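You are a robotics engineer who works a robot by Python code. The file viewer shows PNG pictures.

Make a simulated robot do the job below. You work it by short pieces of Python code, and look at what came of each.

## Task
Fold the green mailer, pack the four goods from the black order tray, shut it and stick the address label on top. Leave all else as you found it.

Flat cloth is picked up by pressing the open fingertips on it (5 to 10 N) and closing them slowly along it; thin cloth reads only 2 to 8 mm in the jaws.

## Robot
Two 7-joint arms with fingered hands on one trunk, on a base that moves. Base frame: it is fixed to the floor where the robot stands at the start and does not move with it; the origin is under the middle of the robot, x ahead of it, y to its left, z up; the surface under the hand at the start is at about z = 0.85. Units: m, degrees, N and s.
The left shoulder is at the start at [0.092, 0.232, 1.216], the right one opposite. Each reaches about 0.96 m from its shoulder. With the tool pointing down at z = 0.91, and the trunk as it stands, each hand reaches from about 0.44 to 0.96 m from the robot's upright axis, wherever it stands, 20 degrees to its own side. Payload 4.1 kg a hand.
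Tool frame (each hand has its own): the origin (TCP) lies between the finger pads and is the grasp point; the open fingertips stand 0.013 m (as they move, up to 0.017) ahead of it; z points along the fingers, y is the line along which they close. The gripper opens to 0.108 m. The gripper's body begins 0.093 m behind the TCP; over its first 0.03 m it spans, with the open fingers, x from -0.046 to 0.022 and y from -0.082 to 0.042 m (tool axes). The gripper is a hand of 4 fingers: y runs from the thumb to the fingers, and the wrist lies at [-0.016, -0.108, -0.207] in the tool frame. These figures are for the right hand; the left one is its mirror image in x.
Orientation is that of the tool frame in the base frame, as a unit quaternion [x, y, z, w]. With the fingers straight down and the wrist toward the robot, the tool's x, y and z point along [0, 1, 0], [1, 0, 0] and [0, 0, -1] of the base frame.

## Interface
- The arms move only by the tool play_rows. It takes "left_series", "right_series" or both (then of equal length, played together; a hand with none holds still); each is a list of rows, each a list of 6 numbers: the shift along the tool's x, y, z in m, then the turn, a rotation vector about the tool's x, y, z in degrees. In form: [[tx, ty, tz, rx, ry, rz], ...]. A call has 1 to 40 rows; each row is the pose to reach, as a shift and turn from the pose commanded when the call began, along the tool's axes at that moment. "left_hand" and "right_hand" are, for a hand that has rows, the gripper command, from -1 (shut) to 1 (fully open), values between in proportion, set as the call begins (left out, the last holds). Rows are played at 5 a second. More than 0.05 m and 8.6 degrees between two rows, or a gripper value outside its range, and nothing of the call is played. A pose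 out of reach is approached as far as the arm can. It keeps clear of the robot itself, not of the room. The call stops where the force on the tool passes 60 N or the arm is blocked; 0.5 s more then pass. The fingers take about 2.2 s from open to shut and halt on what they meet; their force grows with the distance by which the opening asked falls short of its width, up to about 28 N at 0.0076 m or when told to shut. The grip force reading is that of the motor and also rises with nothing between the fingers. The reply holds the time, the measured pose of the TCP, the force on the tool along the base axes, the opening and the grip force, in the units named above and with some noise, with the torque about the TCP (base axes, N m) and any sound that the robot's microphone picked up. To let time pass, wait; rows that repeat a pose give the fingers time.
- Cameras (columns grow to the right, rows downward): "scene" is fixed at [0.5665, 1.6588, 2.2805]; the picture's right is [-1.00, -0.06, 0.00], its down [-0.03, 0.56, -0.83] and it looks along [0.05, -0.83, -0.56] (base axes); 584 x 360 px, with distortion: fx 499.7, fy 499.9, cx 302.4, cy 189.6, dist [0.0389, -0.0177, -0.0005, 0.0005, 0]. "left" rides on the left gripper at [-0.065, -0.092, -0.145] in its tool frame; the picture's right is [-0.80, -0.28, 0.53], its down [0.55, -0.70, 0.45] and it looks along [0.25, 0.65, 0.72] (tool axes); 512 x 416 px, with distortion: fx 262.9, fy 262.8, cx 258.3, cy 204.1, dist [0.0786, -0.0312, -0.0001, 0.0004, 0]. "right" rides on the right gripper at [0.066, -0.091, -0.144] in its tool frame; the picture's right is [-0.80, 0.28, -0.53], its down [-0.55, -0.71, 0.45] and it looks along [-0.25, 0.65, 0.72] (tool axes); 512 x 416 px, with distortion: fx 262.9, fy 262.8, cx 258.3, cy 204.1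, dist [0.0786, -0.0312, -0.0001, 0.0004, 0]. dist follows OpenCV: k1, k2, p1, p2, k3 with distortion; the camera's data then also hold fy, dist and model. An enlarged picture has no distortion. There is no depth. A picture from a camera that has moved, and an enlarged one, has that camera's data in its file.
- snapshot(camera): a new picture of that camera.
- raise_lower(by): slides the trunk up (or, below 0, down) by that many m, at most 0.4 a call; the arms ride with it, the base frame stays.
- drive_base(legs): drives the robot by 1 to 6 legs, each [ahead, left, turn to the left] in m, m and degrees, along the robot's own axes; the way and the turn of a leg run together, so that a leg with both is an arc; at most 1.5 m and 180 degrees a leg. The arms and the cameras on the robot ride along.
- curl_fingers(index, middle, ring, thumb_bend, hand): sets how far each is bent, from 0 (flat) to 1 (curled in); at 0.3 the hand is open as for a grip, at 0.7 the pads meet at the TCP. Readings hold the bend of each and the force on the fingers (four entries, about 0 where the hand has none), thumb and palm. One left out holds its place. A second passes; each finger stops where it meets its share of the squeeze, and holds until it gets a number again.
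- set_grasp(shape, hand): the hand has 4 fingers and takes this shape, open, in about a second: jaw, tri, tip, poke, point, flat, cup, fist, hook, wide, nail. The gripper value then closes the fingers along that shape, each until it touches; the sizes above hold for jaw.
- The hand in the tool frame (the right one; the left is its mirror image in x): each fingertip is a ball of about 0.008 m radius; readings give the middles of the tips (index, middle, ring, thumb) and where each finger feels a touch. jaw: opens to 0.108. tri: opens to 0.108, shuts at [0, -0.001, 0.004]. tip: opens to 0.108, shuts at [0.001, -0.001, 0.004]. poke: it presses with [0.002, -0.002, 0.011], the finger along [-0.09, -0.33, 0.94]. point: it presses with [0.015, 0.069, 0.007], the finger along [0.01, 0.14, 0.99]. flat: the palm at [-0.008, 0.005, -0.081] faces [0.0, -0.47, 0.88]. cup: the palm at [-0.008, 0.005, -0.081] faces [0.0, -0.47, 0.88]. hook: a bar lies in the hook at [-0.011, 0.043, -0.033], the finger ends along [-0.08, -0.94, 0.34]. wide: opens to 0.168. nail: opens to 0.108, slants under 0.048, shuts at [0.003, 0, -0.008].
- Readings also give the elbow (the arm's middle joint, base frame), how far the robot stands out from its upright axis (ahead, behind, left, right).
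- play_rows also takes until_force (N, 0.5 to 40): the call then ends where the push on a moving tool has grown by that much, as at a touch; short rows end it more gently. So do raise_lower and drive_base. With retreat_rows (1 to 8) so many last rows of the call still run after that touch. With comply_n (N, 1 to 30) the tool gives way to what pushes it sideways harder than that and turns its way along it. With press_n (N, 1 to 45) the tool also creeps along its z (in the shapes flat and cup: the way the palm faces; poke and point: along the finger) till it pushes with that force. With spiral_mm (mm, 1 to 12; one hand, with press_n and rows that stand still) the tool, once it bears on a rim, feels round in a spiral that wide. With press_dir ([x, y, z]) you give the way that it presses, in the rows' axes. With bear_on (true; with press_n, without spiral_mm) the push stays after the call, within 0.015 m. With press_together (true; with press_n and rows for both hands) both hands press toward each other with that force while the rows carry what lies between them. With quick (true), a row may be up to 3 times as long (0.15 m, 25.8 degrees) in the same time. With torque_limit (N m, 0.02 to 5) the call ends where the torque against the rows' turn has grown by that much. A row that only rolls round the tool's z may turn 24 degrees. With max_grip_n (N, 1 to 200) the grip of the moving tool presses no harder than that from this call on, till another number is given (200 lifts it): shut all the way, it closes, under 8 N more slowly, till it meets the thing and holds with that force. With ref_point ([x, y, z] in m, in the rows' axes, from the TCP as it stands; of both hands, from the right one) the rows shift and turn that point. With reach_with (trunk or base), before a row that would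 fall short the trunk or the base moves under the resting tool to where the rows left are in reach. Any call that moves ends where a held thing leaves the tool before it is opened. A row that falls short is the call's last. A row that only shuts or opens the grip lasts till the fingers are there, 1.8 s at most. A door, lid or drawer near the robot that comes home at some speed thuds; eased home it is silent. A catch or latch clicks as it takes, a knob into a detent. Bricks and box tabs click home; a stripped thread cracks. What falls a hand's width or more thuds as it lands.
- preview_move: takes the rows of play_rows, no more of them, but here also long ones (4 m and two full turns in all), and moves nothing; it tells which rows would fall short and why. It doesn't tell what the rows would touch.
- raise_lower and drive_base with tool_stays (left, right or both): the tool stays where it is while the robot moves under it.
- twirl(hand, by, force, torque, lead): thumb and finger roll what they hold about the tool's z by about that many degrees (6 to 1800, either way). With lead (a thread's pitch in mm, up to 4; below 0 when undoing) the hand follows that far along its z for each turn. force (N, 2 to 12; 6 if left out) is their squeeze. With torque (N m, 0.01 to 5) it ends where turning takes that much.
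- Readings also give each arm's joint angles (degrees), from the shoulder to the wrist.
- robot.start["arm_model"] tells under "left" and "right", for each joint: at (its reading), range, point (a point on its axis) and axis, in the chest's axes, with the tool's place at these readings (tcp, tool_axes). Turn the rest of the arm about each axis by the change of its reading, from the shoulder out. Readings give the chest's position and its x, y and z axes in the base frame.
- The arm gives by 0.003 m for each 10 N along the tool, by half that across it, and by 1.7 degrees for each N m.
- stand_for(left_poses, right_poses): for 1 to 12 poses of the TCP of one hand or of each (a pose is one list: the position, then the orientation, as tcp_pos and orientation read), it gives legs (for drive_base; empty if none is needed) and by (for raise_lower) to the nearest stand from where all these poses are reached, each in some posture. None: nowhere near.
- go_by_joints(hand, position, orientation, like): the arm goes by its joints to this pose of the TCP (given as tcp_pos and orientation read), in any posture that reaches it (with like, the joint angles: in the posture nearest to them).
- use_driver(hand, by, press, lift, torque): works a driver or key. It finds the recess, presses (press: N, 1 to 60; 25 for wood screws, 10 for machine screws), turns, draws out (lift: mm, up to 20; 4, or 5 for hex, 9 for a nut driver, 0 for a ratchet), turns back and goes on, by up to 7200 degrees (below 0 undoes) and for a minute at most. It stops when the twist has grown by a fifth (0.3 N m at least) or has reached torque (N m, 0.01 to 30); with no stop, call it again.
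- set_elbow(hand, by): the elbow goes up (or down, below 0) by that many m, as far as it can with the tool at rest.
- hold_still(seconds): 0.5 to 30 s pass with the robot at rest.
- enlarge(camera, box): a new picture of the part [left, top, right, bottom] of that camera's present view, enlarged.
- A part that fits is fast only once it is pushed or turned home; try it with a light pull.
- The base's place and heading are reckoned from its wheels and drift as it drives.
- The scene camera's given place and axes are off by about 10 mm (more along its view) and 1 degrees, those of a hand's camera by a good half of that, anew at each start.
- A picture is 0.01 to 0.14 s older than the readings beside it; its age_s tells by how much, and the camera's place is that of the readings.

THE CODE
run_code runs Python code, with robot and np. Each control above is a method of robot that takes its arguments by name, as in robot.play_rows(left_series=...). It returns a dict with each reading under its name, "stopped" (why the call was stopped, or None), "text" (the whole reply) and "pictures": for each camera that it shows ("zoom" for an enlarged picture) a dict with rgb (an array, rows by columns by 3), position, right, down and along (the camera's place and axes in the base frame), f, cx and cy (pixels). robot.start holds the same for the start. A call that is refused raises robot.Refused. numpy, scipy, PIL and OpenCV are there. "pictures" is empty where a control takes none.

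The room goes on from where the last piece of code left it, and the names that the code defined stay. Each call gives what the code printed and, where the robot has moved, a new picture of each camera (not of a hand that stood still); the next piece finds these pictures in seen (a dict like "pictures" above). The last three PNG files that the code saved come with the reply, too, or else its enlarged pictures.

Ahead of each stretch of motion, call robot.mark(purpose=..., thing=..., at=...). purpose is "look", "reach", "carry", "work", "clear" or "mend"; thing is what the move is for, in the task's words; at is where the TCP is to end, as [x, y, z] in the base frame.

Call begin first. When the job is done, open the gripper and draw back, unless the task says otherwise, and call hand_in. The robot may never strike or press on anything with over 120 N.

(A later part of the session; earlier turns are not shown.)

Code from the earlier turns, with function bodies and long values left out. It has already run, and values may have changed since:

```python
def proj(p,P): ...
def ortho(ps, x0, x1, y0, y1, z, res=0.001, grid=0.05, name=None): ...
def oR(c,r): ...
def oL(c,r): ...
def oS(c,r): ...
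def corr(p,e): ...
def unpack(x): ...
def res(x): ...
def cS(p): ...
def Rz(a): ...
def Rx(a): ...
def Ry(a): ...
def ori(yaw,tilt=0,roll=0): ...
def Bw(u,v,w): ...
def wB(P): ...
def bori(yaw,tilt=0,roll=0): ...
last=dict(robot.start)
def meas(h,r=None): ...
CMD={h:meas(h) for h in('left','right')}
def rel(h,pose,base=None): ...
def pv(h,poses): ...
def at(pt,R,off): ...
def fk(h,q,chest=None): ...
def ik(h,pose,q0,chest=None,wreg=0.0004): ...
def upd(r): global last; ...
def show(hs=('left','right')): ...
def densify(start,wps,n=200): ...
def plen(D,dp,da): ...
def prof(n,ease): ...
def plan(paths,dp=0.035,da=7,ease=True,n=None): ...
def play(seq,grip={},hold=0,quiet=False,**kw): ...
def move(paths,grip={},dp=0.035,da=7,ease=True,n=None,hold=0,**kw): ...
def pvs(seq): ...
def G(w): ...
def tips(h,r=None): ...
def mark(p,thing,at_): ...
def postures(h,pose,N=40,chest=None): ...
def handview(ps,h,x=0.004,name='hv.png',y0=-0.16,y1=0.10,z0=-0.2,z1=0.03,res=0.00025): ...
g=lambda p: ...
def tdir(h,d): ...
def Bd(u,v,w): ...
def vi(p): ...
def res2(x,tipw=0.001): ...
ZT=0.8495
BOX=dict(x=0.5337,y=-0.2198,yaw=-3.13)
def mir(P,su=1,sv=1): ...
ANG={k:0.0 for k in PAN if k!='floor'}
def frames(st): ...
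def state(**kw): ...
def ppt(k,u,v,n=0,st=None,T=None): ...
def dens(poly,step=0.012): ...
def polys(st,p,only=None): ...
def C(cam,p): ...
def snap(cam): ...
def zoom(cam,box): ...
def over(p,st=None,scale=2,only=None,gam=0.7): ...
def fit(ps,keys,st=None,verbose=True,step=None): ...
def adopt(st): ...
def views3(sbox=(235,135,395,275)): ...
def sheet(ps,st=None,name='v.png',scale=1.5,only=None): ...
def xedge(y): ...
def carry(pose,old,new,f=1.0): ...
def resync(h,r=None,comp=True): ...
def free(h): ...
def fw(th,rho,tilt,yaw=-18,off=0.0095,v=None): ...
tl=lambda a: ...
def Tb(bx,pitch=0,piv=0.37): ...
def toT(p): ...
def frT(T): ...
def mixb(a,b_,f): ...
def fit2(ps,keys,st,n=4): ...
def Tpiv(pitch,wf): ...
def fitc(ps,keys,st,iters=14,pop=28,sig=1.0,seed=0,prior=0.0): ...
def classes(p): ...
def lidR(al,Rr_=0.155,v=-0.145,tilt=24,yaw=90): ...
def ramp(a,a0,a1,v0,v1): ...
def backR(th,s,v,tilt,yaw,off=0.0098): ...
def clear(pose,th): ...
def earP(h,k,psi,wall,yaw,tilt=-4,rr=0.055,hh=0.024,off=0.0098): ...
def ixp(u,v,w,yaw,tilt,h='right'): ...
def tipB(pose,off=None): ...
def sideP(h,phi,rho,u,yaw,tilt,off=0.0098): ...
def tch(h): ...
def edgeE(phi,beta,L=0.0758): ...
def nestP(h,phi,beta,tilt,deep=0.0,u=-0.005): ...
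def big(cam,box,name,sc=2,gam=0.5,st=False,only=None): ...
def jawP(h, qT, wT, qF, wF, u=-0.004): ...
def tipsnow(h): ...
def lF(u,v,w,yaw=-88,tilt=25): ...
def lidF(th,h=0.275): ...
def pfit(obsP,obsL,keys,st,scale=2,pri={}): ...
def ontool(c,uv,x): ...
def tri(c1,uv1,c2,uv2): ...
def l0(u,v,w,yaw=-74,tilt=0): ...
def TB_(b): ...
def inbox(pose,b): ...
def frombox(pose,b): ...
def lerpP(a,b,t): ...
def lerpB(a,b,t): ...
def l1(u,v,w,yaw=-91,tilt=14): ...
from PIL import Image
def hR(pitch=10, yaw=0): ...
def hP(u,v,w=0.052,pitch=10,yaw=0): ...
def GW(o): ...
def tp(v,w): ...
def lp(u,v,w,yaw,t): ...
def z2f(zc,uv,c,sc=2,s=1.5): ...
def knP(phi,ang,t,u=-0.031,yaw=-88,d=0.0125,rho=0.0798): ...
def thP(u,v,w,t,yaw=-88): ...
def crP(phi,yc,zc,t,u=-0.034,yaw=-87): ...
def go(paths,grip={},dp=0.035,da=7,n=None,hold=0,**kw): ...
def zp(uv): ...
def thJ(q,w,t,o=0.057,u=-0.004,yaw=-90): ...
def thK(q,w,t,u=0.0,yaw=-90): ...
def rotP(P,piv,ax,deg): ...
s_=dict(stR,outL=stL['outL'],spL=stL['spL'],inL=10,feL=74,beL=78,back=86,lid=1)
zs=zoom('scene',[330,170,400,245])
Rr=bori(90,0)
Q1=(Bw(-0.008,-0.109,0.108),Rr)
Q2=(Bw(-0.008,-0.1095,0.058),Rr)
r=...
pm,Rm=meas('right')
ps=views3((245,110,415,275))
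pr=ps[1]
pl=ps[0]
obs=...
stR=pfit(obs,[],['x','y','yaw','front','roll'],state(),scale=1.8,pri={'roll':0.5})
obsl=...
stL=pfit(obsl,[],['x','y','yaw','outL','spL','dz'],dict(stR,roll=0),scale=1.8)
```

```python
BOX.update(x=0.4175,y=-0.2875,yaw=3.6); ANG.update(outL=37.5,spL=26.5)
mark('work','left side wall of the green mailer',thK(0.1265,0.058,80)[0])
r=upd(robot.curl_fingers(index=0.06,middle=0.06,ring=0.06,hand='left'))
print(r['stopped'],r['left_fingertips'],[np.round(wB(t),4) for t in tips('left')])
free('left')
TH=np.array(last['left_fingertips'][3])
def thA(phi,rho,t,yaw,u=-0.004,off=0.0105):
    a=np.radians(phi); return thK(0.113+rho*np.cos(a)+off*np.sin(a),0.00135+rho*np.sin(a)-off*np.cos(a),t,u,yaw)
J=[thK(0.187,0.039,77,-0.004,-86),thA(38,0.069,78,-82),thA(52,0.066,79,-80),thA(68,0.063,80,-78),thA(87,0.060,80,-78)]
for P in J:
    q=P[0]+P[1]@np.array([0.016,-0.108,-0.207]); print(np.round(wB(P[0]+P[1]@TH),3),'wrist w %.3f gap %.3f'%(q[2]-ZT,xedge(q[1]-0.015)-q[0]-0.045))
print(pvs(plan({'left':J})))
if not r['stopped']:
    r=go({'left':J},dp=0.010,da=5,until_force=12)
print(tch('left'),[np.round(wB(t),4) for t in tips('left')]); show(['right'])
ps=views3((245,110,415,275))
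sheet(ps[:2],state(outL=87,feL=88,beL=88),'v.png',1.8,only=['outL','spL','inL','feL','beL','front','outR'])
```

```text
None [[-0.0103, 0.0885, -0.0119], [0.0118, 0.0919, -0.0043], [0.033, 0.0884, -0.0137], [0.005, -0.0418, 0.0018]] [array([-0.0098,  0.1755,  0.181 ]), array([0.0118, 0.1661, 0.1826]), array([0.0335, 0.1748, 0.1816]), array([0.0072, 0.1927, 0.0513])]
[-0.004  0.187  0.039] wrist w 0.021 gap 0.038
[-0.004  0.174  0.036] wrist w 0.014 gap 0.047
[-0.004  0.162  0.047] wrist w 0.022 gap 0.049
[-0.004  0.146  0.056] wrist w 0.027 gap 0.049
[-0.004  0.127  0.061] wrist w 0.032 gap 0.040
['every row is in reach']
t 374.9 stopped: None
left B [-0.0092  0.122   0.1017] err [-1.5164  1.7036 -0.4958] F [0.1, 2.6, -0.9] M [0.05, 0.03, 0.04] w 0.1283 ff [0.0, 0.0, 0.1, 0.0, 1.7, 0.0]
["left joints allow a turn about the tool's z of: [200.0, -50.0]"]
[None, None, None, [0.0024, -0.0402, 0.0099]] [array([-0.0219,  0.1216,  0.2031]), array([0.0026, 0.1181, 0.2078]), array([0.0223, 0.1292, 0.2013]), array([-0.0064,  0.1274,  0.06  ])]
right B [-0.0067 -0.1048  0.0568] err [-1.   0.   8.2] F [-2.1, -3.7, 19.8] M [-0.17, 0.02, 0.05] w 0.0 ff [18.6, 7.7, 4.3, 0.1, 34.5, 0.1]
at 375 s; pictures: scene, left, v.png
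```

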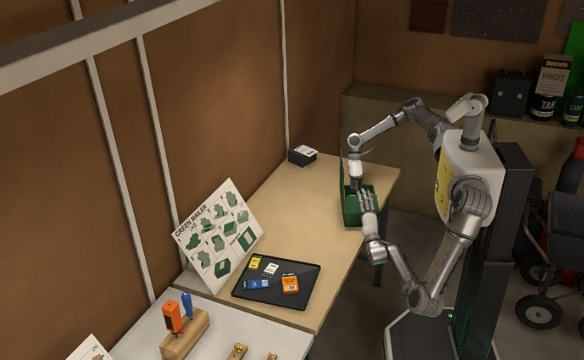

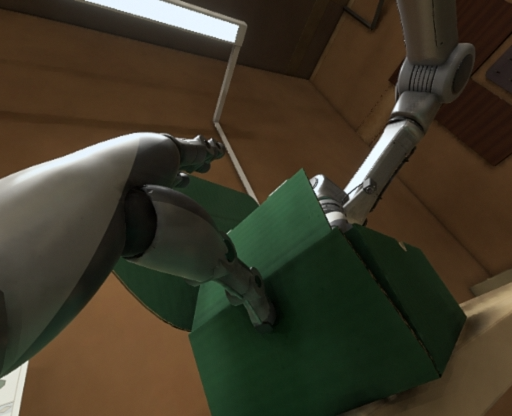

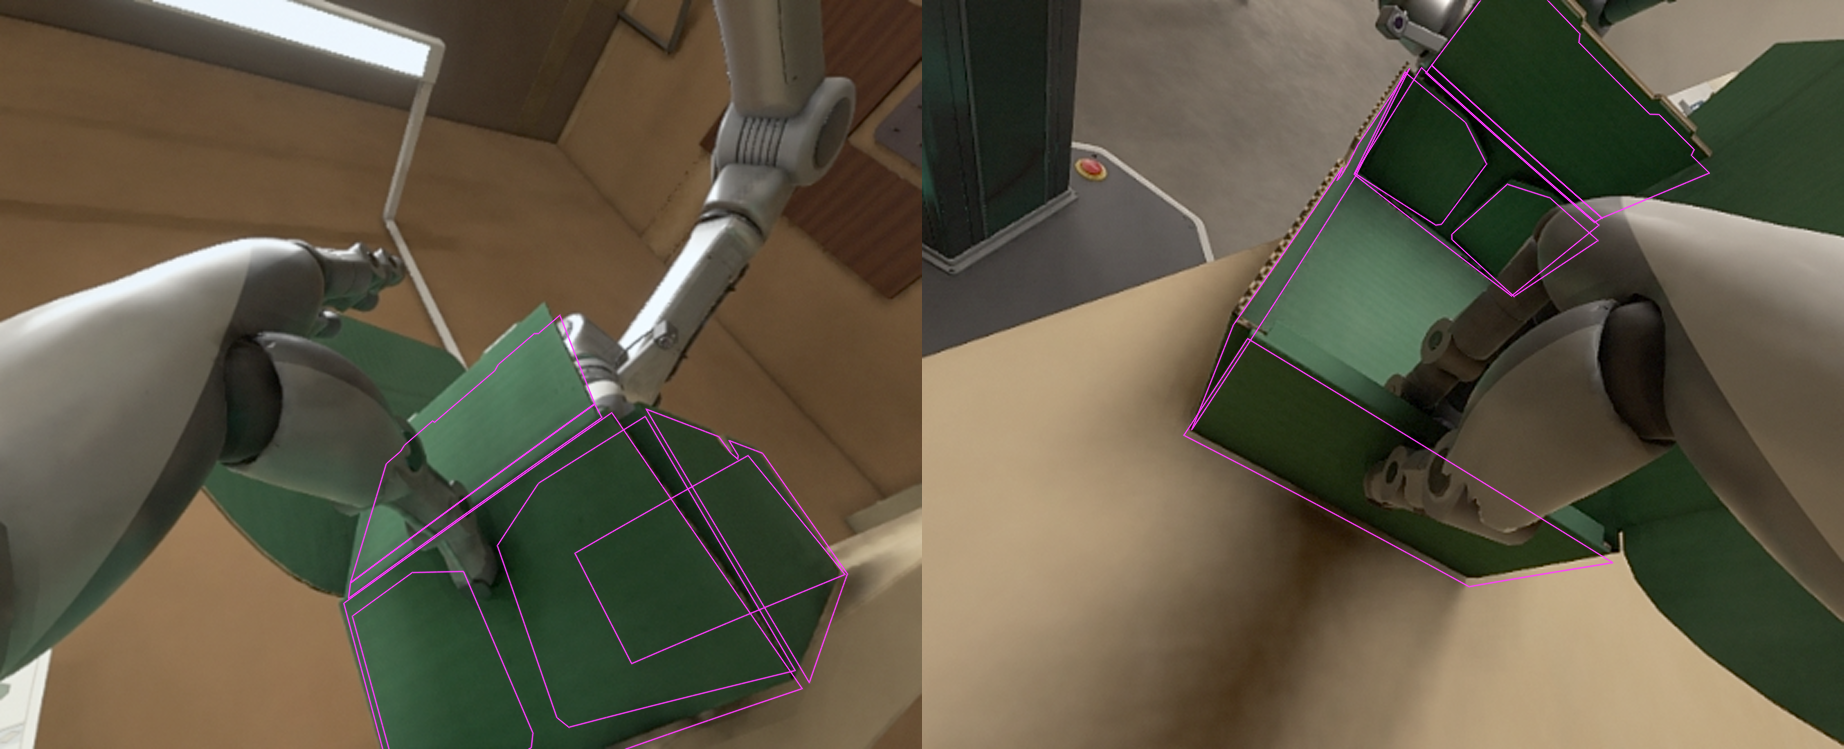

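```python
print(last['left_fingertips'],last['left_bend'])
mark('work','left inner wall of the green mailer',CMD['left'][0])
r=upd(robot.curl_fingers(index=0.50,middle=0.50,ring=0.50,hand='left'))
print(r['stopped'],r['left_bend'],r['left_fingertips'],tch('left'),[np.round(wB(t),4) for t in tips('left')]); show()
ps=views3((245,110,415,275))
sheet(ps[:2],False,'v.png',1.8)
```

```text
[[-0.0122, 0.0995, -0.02], [0.0111, 0.1055, -0.0125], [0.0327, 0.0978, -0.018], [0.0036, -0.0419, 0.0027]] [0.04, 0.06, 0.06, 0.0]
None [0.36, 0.39, 0.44, 0.43] [[-0.0096, 0.0512, 0.0064], [0.009, 0.0469, 0.0102], [0.0286, 0.0421, 0.0028], [0.0051, -0.0437, 0.0022]] [None, None, None, [0.0006, -0.0484, 0.012]] [array([-0.0153,  0.1049,  0.1515]), array([0.0035, 0.1058, 0.1467]), array([0.0211, 0.1178, 0.1433]), array([-0.0047,  0.1281,  0.0588])]
left B [-0.0088  0.1218  0.1022] err [-1.1164  1.5036  0.0042] F [-0.1, 1.7, -0.1] M [0.08, -0.04, 0.01] w 0.0814 ff [0.0, 0.1, 0.0, 0.0, 1.5, 0.1]
right B [-0.0066 -0.1048  0.0567] err [-0.9  0.   8.1] F [-1.9, -3.8, 19.4] M [-0.13, -0.02, 0.05] w 0.0 ff [18.6, 7.8, 4.2, 0.0, 34.5, 0.0]
at 376 s; pictures: scene, left, v.png
```

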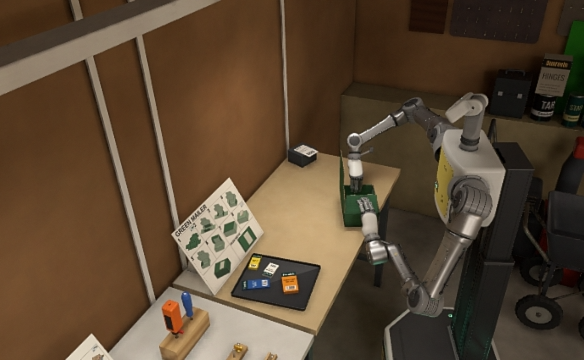

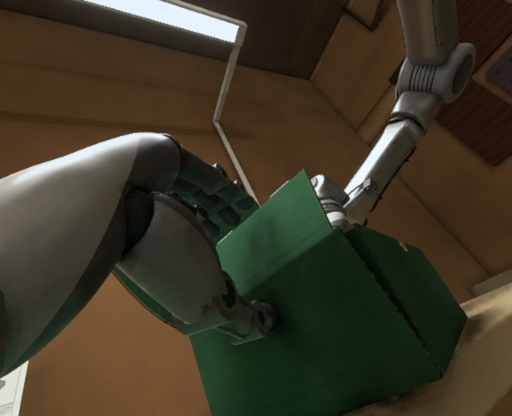

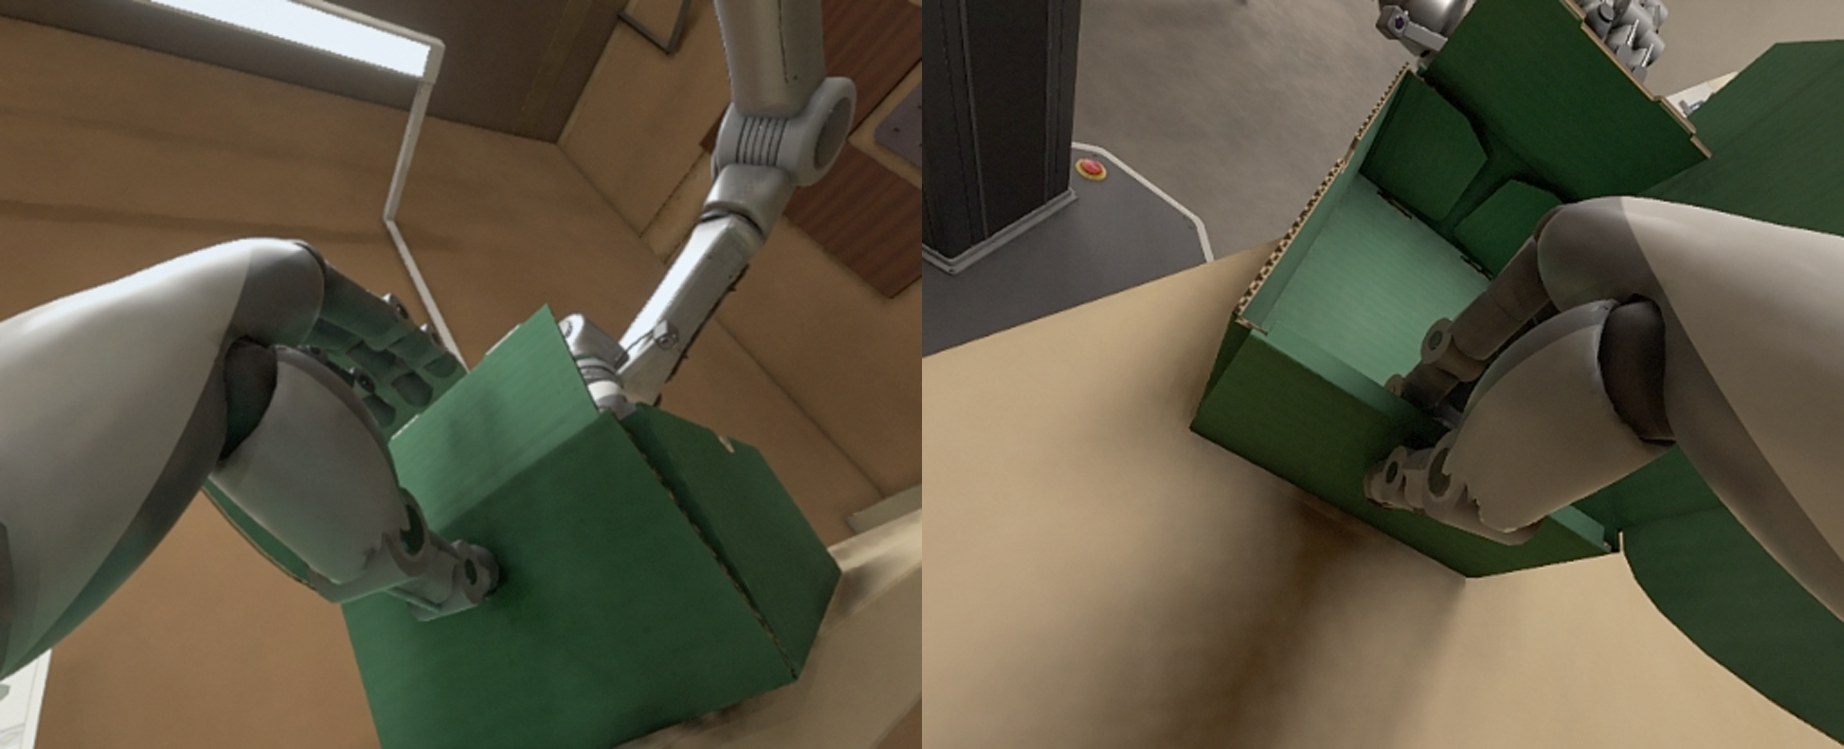

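```python
r=upd(robot.curl_fingers(index=0.60,middle=0.60,ring=0.60,hand='left'))
print(r['stopped'],r['left_bend'],r['left_fingertips'])
free('left'); TH=np.array(last['left_fingertips'][3])
J=[thK(0.1255,0.058,66,-0.004,-84),thK(0.1240,0.056,50,-0.003,-90),thK(0.1230,0.055,34,-0.003),thK(0.1222,0.054,20,-0.003)]
mark('work','left inner wall of the green mailer',J[-1][0])
if not r['stopped']:
    r=go({'left':J},dp=0.010,da=5,until_force=8)
print(tch('left'),[np.round(wB(t),4) for t in tips('left')],last['left_fingertips']); show(['right'])
ps=views3((245,110,415,275))
sheet(ps[:2],state(outL=89,spL=55,inL=55,feL=89,beL=89),'v.png',1.8,only=['outL','spL','inL','front','outR'])
```

```text
None [0.6, 0.6, 0.6, 0.49] [[-0.0086, 0.0206, 0.0037], [0.0108, 0.0212, 0.0037], [0.0288, 0.0215, 0.0007], [0.0051, -0.0437, 0.0022]]
t 380.8 stopped: None
left B [-0.0078  0.0829  0.072 ] err [0.2258 0.9823 0.9864] F [0.5, 0.1, 2.9] M [-0.09, -0.02, 0.0] w 0.0511 ff [0.0, 2.1, 0.0, 0.1, 0.2, 0.0]
["left joints allow a turn about the tool's z of: [280.0, -60.0]"]
[None, [0.0079, 0.0217, 0.0146], None, None] [array([-0.0165,  0.0622,  0.0756]), array([0.0025, 0.0594, 0.0734]), array([0.0209, 0.0624, 0.0788]), array([-0.0026,  0.1231,  0.055 ])] [[-0.0086, 0.0206, 0.0037], [0.0104, 0.0225, 0.0067], [0.0288, 0.0215, 0.0007], [0.0051, -0.0437, 0.0022]]
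right B [-0.0066 -0.1044  0.0565] err [-0.9  0.4  7.9] F [-2.2, -3.4, 18.8] M [-0.12, -0.01, 0.03] w 0.0 ff [18.7, 7.8, 4.1, 0.0, 33.6, 0.0]
at 381 s; pictures: scene, left, v.png
```

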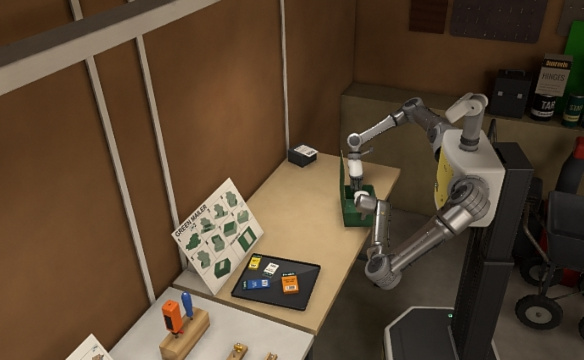

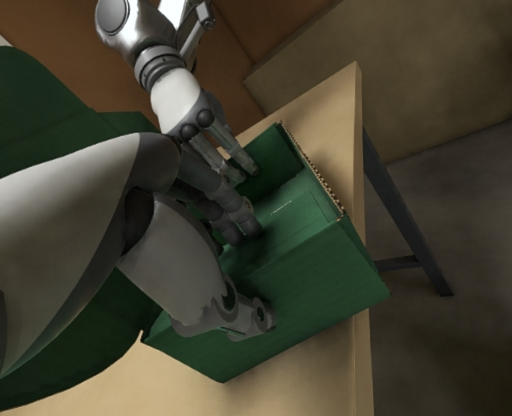

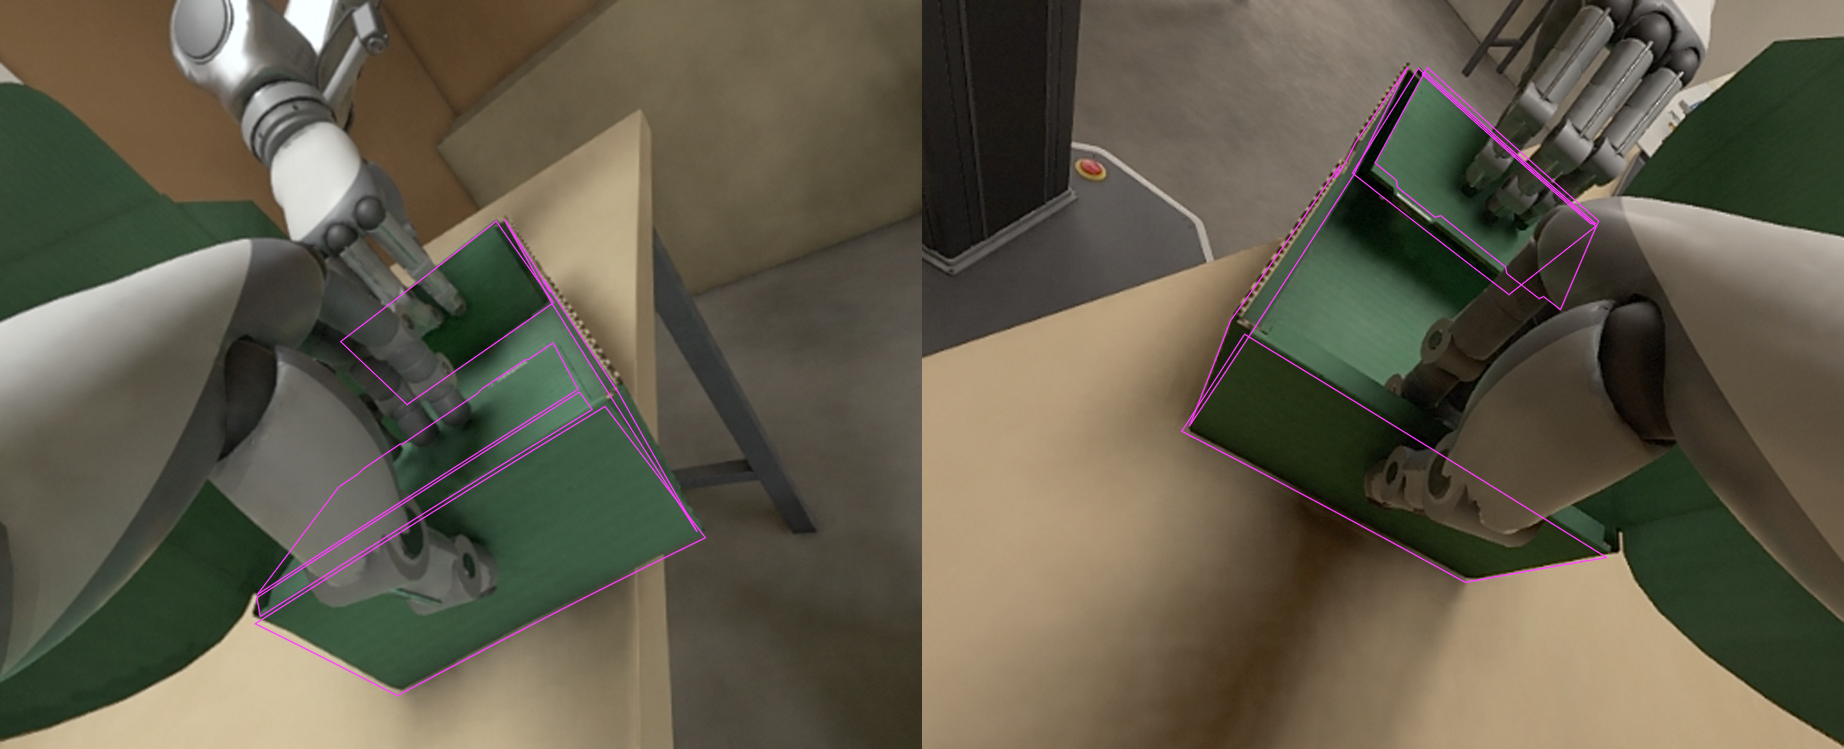

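```python
J=[thK(0.1218,0.050,10,-0.004),thK(0.1218,0.045,1,-0.004)]
Pend=(Bw(-0.006,0.1085,0.046),bori(-90,0))
mark('work','left inner wall of the green mailer',Pend[0])
r=go({'left':J},dp=0.010,da=5,until_force=10)
print(tch('left'),[np.round(wB(t),4) for t in tips('left')])
if not r['stopped']:
    r=play({'left':[lerpP(CMD['left'],Pend,t) for t in (0.14,0.28,0.42,0.55,0.68,0.8,0.91,1.0)]},grip={'left':-1},max_grip_n=9,hold=2)
print(tch('left'),[np.round(wB(t),4) for t in tips('left')],last['left_fingertips']); show(['right'])
ps=views3((245,110,415,275))
sheet(ps[:2],False,'v.png',1.8)
pr=ps[1]
c=proj(pr,Bw(-0.04,0.104,0.02))[0]; big('right',[c[0]-45,c[1]-55,c[0]+55,c[1]+30],'a.png',2,0.42)
```

```text
t 382.5 stopped: None
left B [-0.0091  0.0785  0.0487] err [-0.0112  0.3805  0.7377] F [0.3, -0.5, 2.0] M [-0.04, -0.06, -0.04] w 0.0511 ff [0.1, 1.8, 0.0, 0.0, 0.6, 0.0]
["left joints allow a turn about the tool's z of: [200.0, -80.0]"]
[None, [0.002, 0.0173, 0.0105], None, [0.0049, -0.0356, 0.0014]] [array([-0.0177,  0.0579,  0.0454]), array([-0.0015,  0.0581,  0.0472]), array([0.0197, 0.057 , 0.0485]), array([-0.0039,  0.1222,  0.0456])]
t 385.0 stopped: None
left B [-0.0071  0.1074  0.0486] err [-0.9991 -1.2092  2.6   ] F [0.4, -9.1, 1.5] M [-0.1, 0.02, 0.01] w 0.0169 ff [7.5, 4.5, 0.0, 0.0, 2.6, 0.0]
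["left joints allow a turn about the tool's z of: [200.0, -80.0]"]
[[-0.0088, 0.0083, 0.0055], [0.0098, 0.0087, 0.0056], None, [-0.0002, -0.0113, 0.0022]] [array([-0.0162,  0.094 ,  0.0441]), array([0.0026, 0.0948, 0.0444]), array([0.0212, 0.0914, 0.0496]), array([-0.0067,  0.125 ,  0.0469])] [[-0.0091, 0.0133, 0.0046], [0.0097, 0.0125, 0.0043], [0.0283, 0.0159, -0.0008], [0.0003, -0.0177, 0.0016]]
right B [-0.0066 -0.1031  0.0572] err [-1.   1.7  8.6] F [-1.6, 3.6, 18.6] M [-0.06, -0.07, 0.03] w 0.0 ff [19.9, 8.5, 5.1, 0.1, 29.7, 0.0]
at 385 s; pictures: scene, left, v.png, a.png
```

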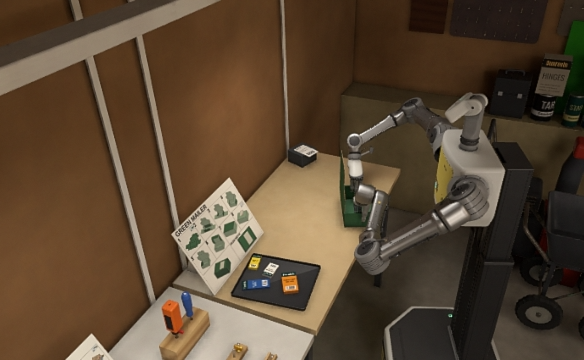

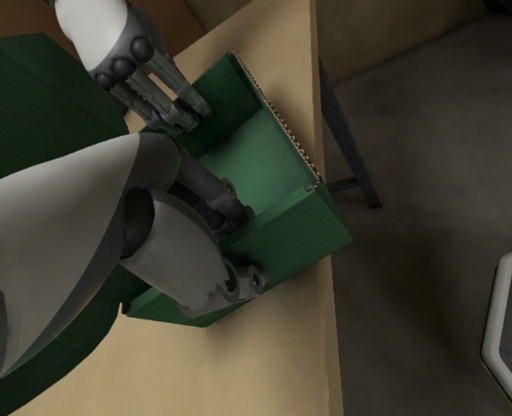

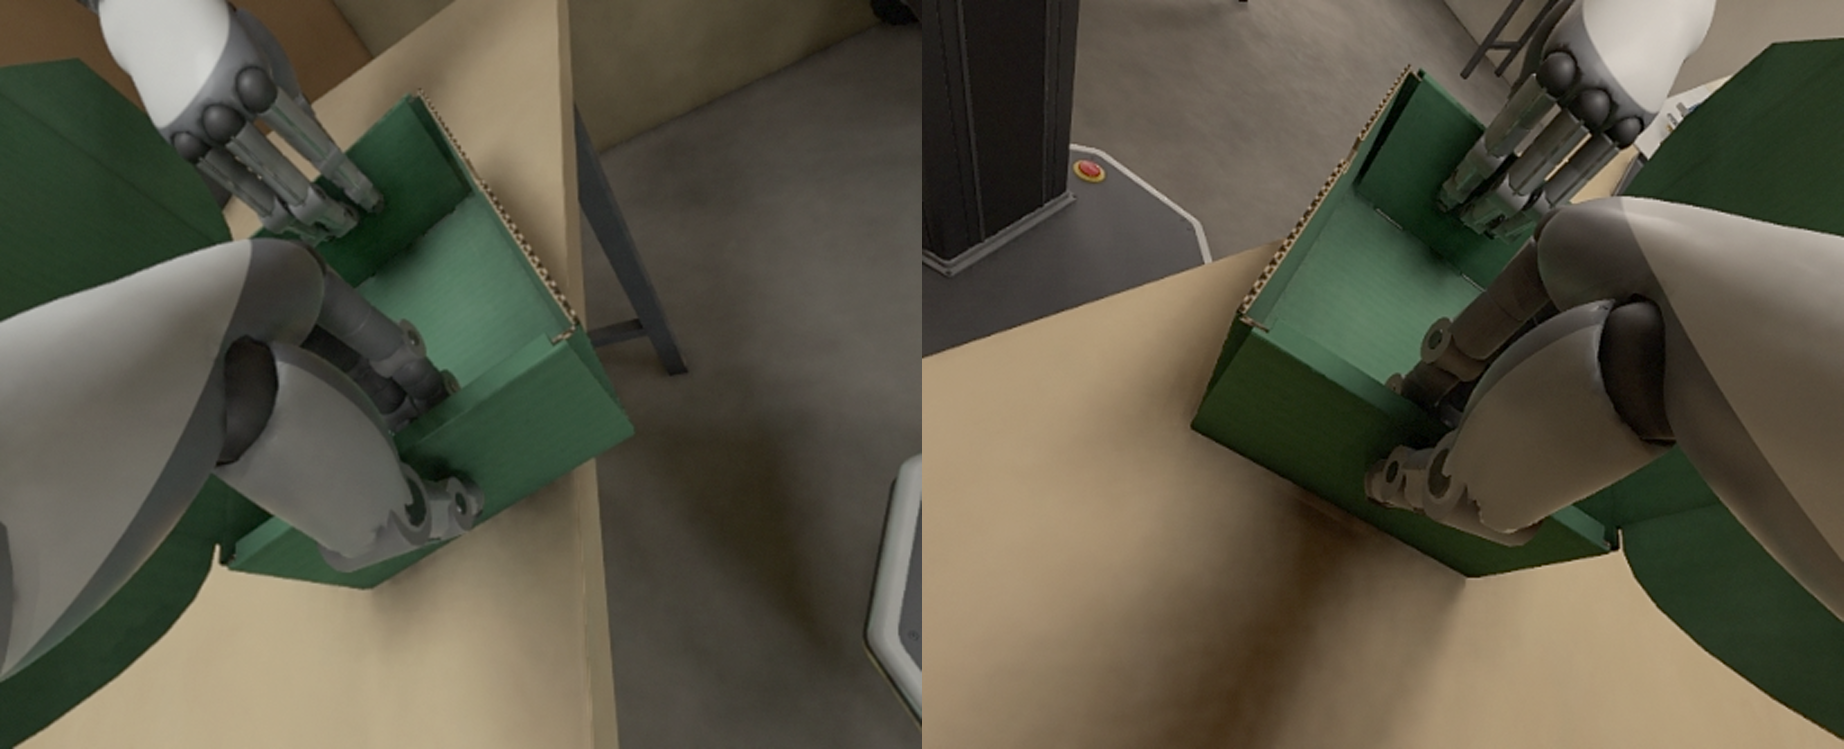

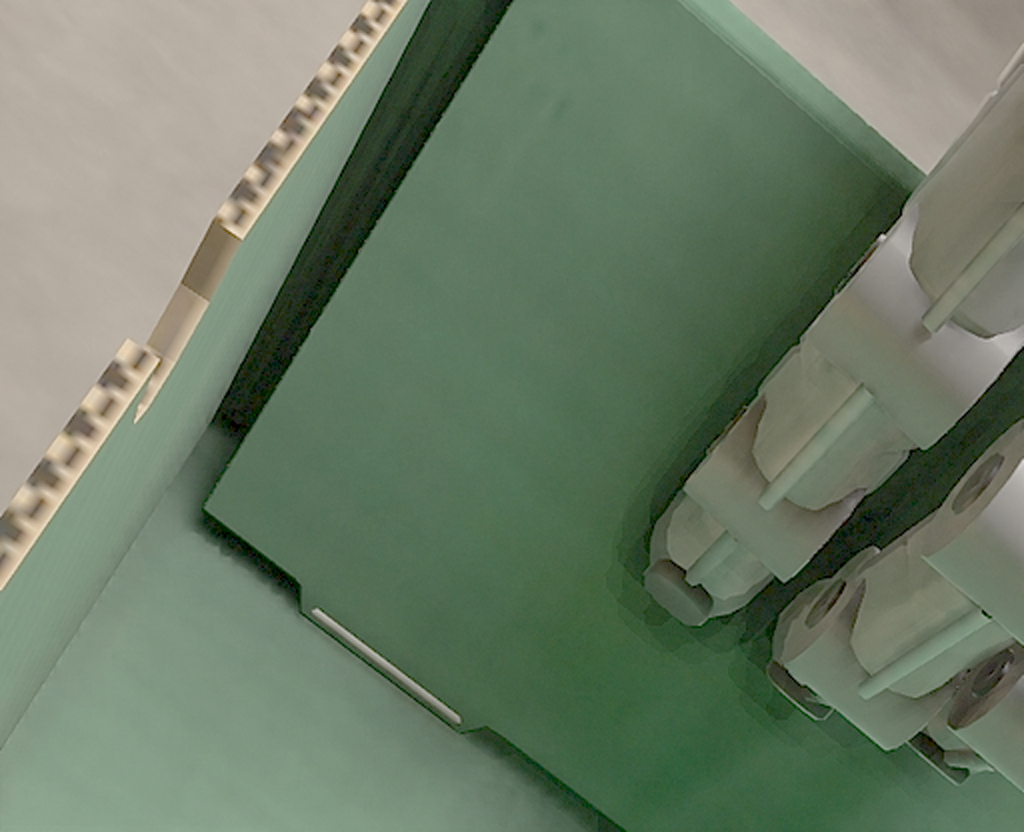

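```python
P=(Bw(-0.006,0.1015,0.046),bori(-90,0))
mark('work','left inner wall of the green mailer',P[0])
r=move({'left':[P]},n=3,grip={'left':-1},max_grip_n=200,hold=4)
pm,Rm=meas('left'); print([None if t is None else np.round(wB(pm+Rm@np.array(t)),4) for t in tch('left')],last['left_fingertips']); show(['right'])
pr=snap('right')
c=proj(pr,Bw(-0.04,0.104,0.02))[0]; big('right',[c[0]-45,c[1]-55,c[0]+55,c[1]+30],'a.png',2,0.42)
big('left',[280,160,370,235],'b.png',2,0.5)
big('left',[95,270,175,335],'c.png',2,0.5)
```

```text
t 386.9 stopped: None
left B [-0.0064  0.1049  0.0469] err [-0.6386  3.377   0.9   ] F [-1.1, 6.8, 5.4] M [0.01, 0.04, 0.06] w 0.0041 ff [12.9, 5.0, 0.0, 0.0, 25.3, 0.0]
["left joints allow a turn about the tool's z of: [200.0, -80.0]"]
[array([-0.0158,  0.1068,  0.0426]), array([0.0037, 0.107 , 0.0441]), None, array([-0.0068,  0.1157,  0.0443])] [[-0.0101, 0.0034, 0.0035], [0.0098, 0.0035, 0.0033], [0.0268, 0.0073, -0.0012], [-0.0005, -0.0158, 0.0022]]
right B [-0.0065 -0.1036  0.0571] err [-0.9  1.2  8.5] F [-0.4, -0.7, 17.6] M [-0.12, 0.03, 0.03] w 0.0 ff [18.9, 7.6, 4.2, 0.0, 31.5, 0.0]
at 387 s; pictures: scene, left, a.png, b.png, c.png
```

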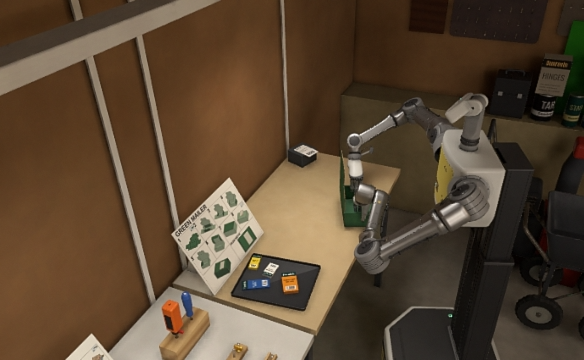

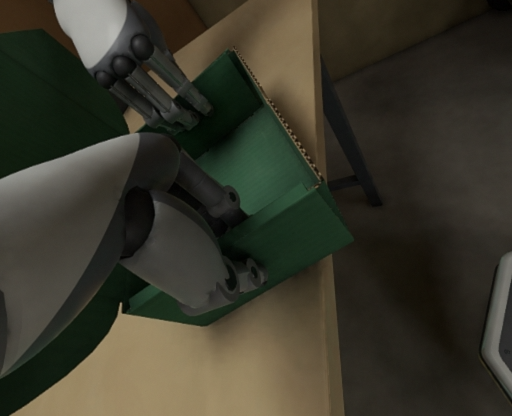

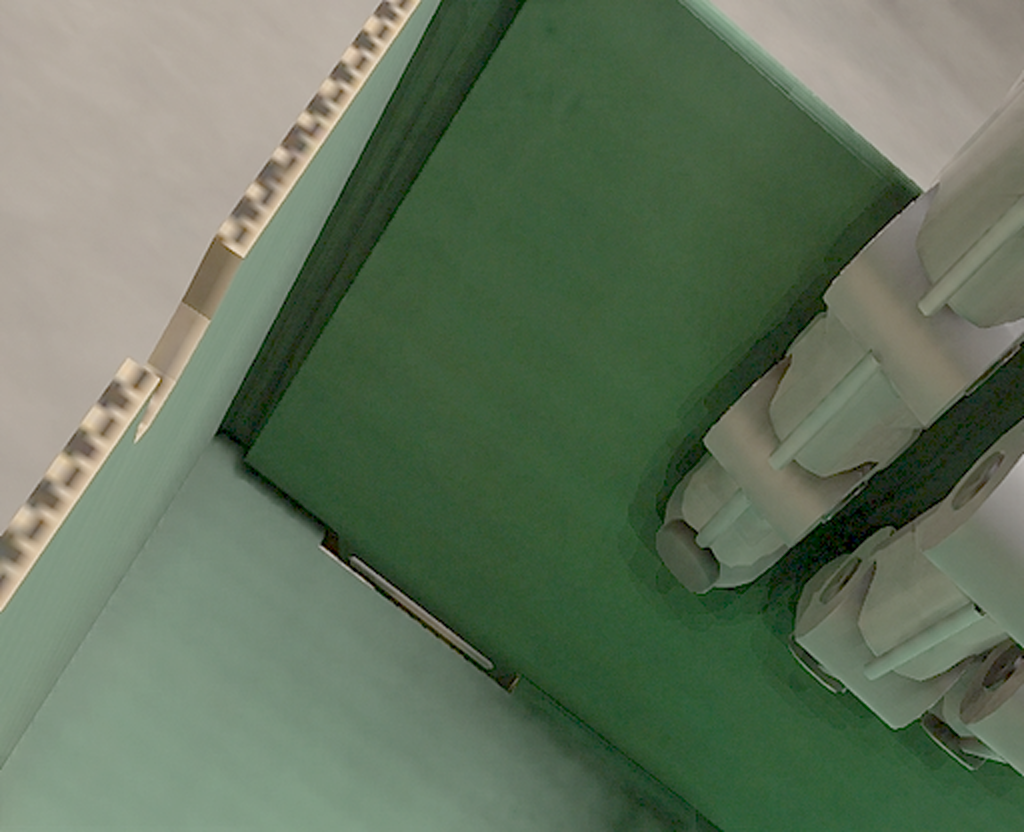

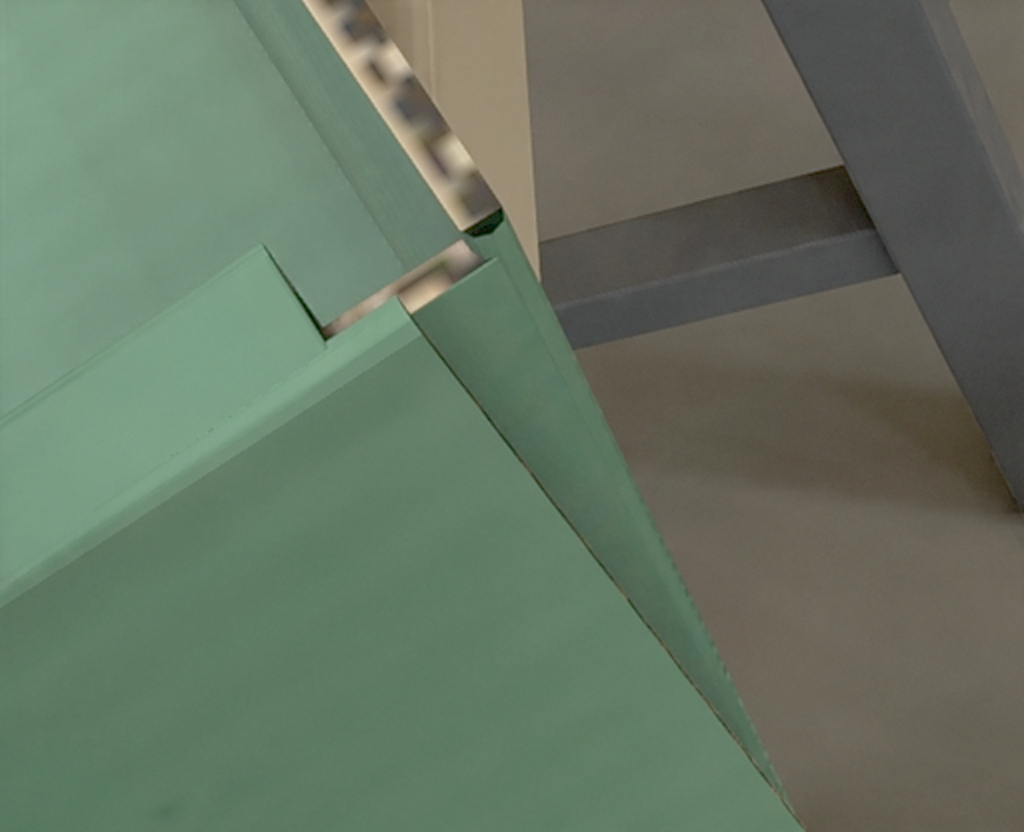

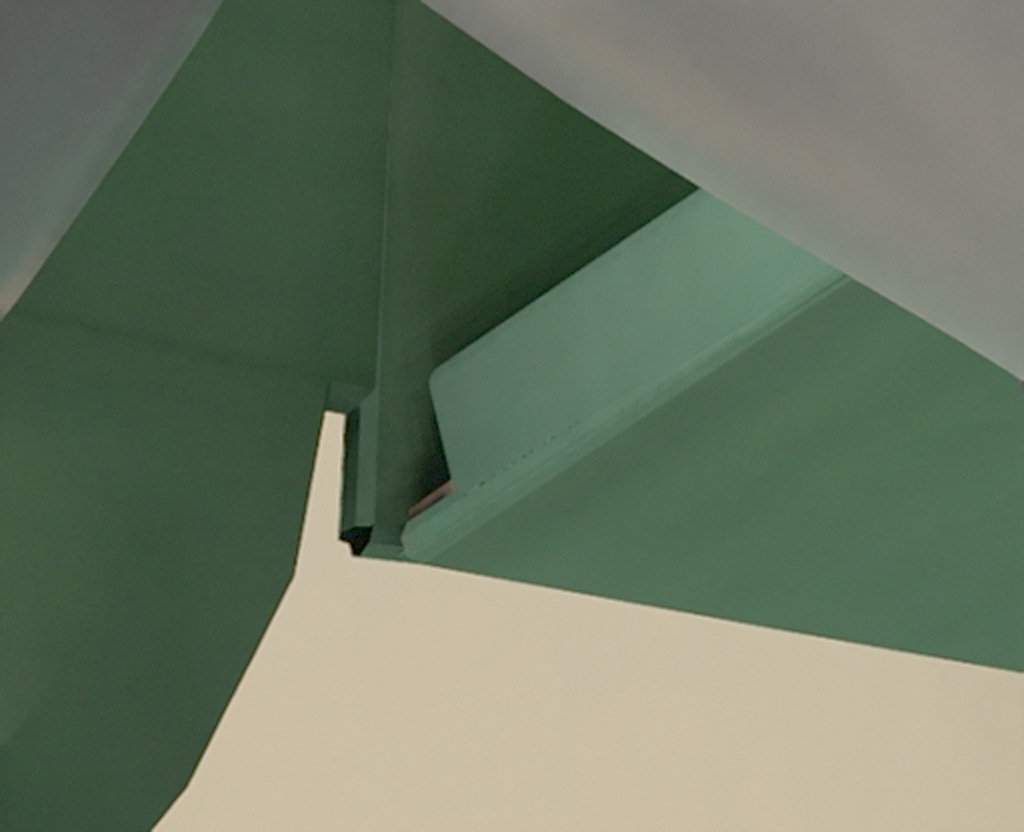

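```python
B0=dict(BOX); B1={'x':0.565,'y':-0.165,'yaw':0.0}
resync('left',comp=False); resync('right',comp=False)
print('book vs measured: left',last['left_force'],'right',last['right_force'])
# commanded poses as the robot has them (book before the resync)
cL=(Bw(-0.006,0.1015,0.046),bori(-90,0)); cR=(meas('right')[0]+np.array([0.0009,-0.0012,-0.0085]),CMD['right'][1])
CMD['left']=cL; CMD['right']=cR
gL=inbox((meas('left')[0]+Bd(0,-0.0015,0.0005),cL[1]),B0); gR=inbox((meas('right')[0]+Bd(0,0.0005,0.001),cR[1]),B0)
fr=prof(13,True)
seq={'left':[lerpP(cL,frombox(gL,B0),0.5),frombox(gL,B0)]+[frombox(gL,lerpB(B0,B1,t)) for t in fr],
     'right':[lerpP(cR,frombox(gR,B0),0.5),frombox(gR,B0)]+[frombox(gR,lerpB(B0,B1,t)) for t in fr]}
print(pvs(seq))
mark('carry','green mailer, back onto the table',seq['left'][-1][0])
r=play(seq)
if not r['stopped']: BOX.update(B1)
show()
ps=views3((245,110,415,275))
sheet(ps,state(outL=90,spL=72,inL=108,feL=90,beL=90),'v.png',1.5)
```

```text
book vs measured: left [-1.1, 6.8, 5.4] right [-0.4, -0.7, 17.6]
['every row is in reach']
t 390.4 stopped: None
left B [0.154  0.2175 0.0489] err [-1.0747  0.7895  1.5   ] F [0.7, 2.5, 0.2] M [-0.04, -0.03, -0.04] w 0.0031 ff [12.9, 4.7, 3.1, 0.0, 23.8, 0.0]
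right B [0.1414 0.0093 0.0589] err [-0.4823 -1.2048  0.8   ] F [-0.1, -2.4, 0.5] M [0.01, 0.03, 0.06] w 0.0 ff [16.6, 6.7, 3.9, 0.0, 29.9, 0.1]
["left joints allow a turn about the tool's z of: [170.0, -160.0]", "right joints allow a turn about the tool's z of: [40.0, -360.0]"]
left B [-0.0075  0.1042  0.0489] err [-1.0747  0.7895  1.5   ] F [0.7, 2.5, 0.2] M [-0.04, -0.03, -0.04] w 0.0031 ff [12.9, 4.7, 3.1, 0.0, 23.8, 0.0]
right B [-0.007  -0.1043  0.0589] err [-0.4823 -1.2048  0.8   ] F [-0.1, -2.4, 0.5] M [0.01, 0.03, 0.06] w 0.0 ff [16.6, 6.7, 3.9, 0.0, 29.9, 0.1]
at 390 s; pictures: scene, right, left, v.png
```

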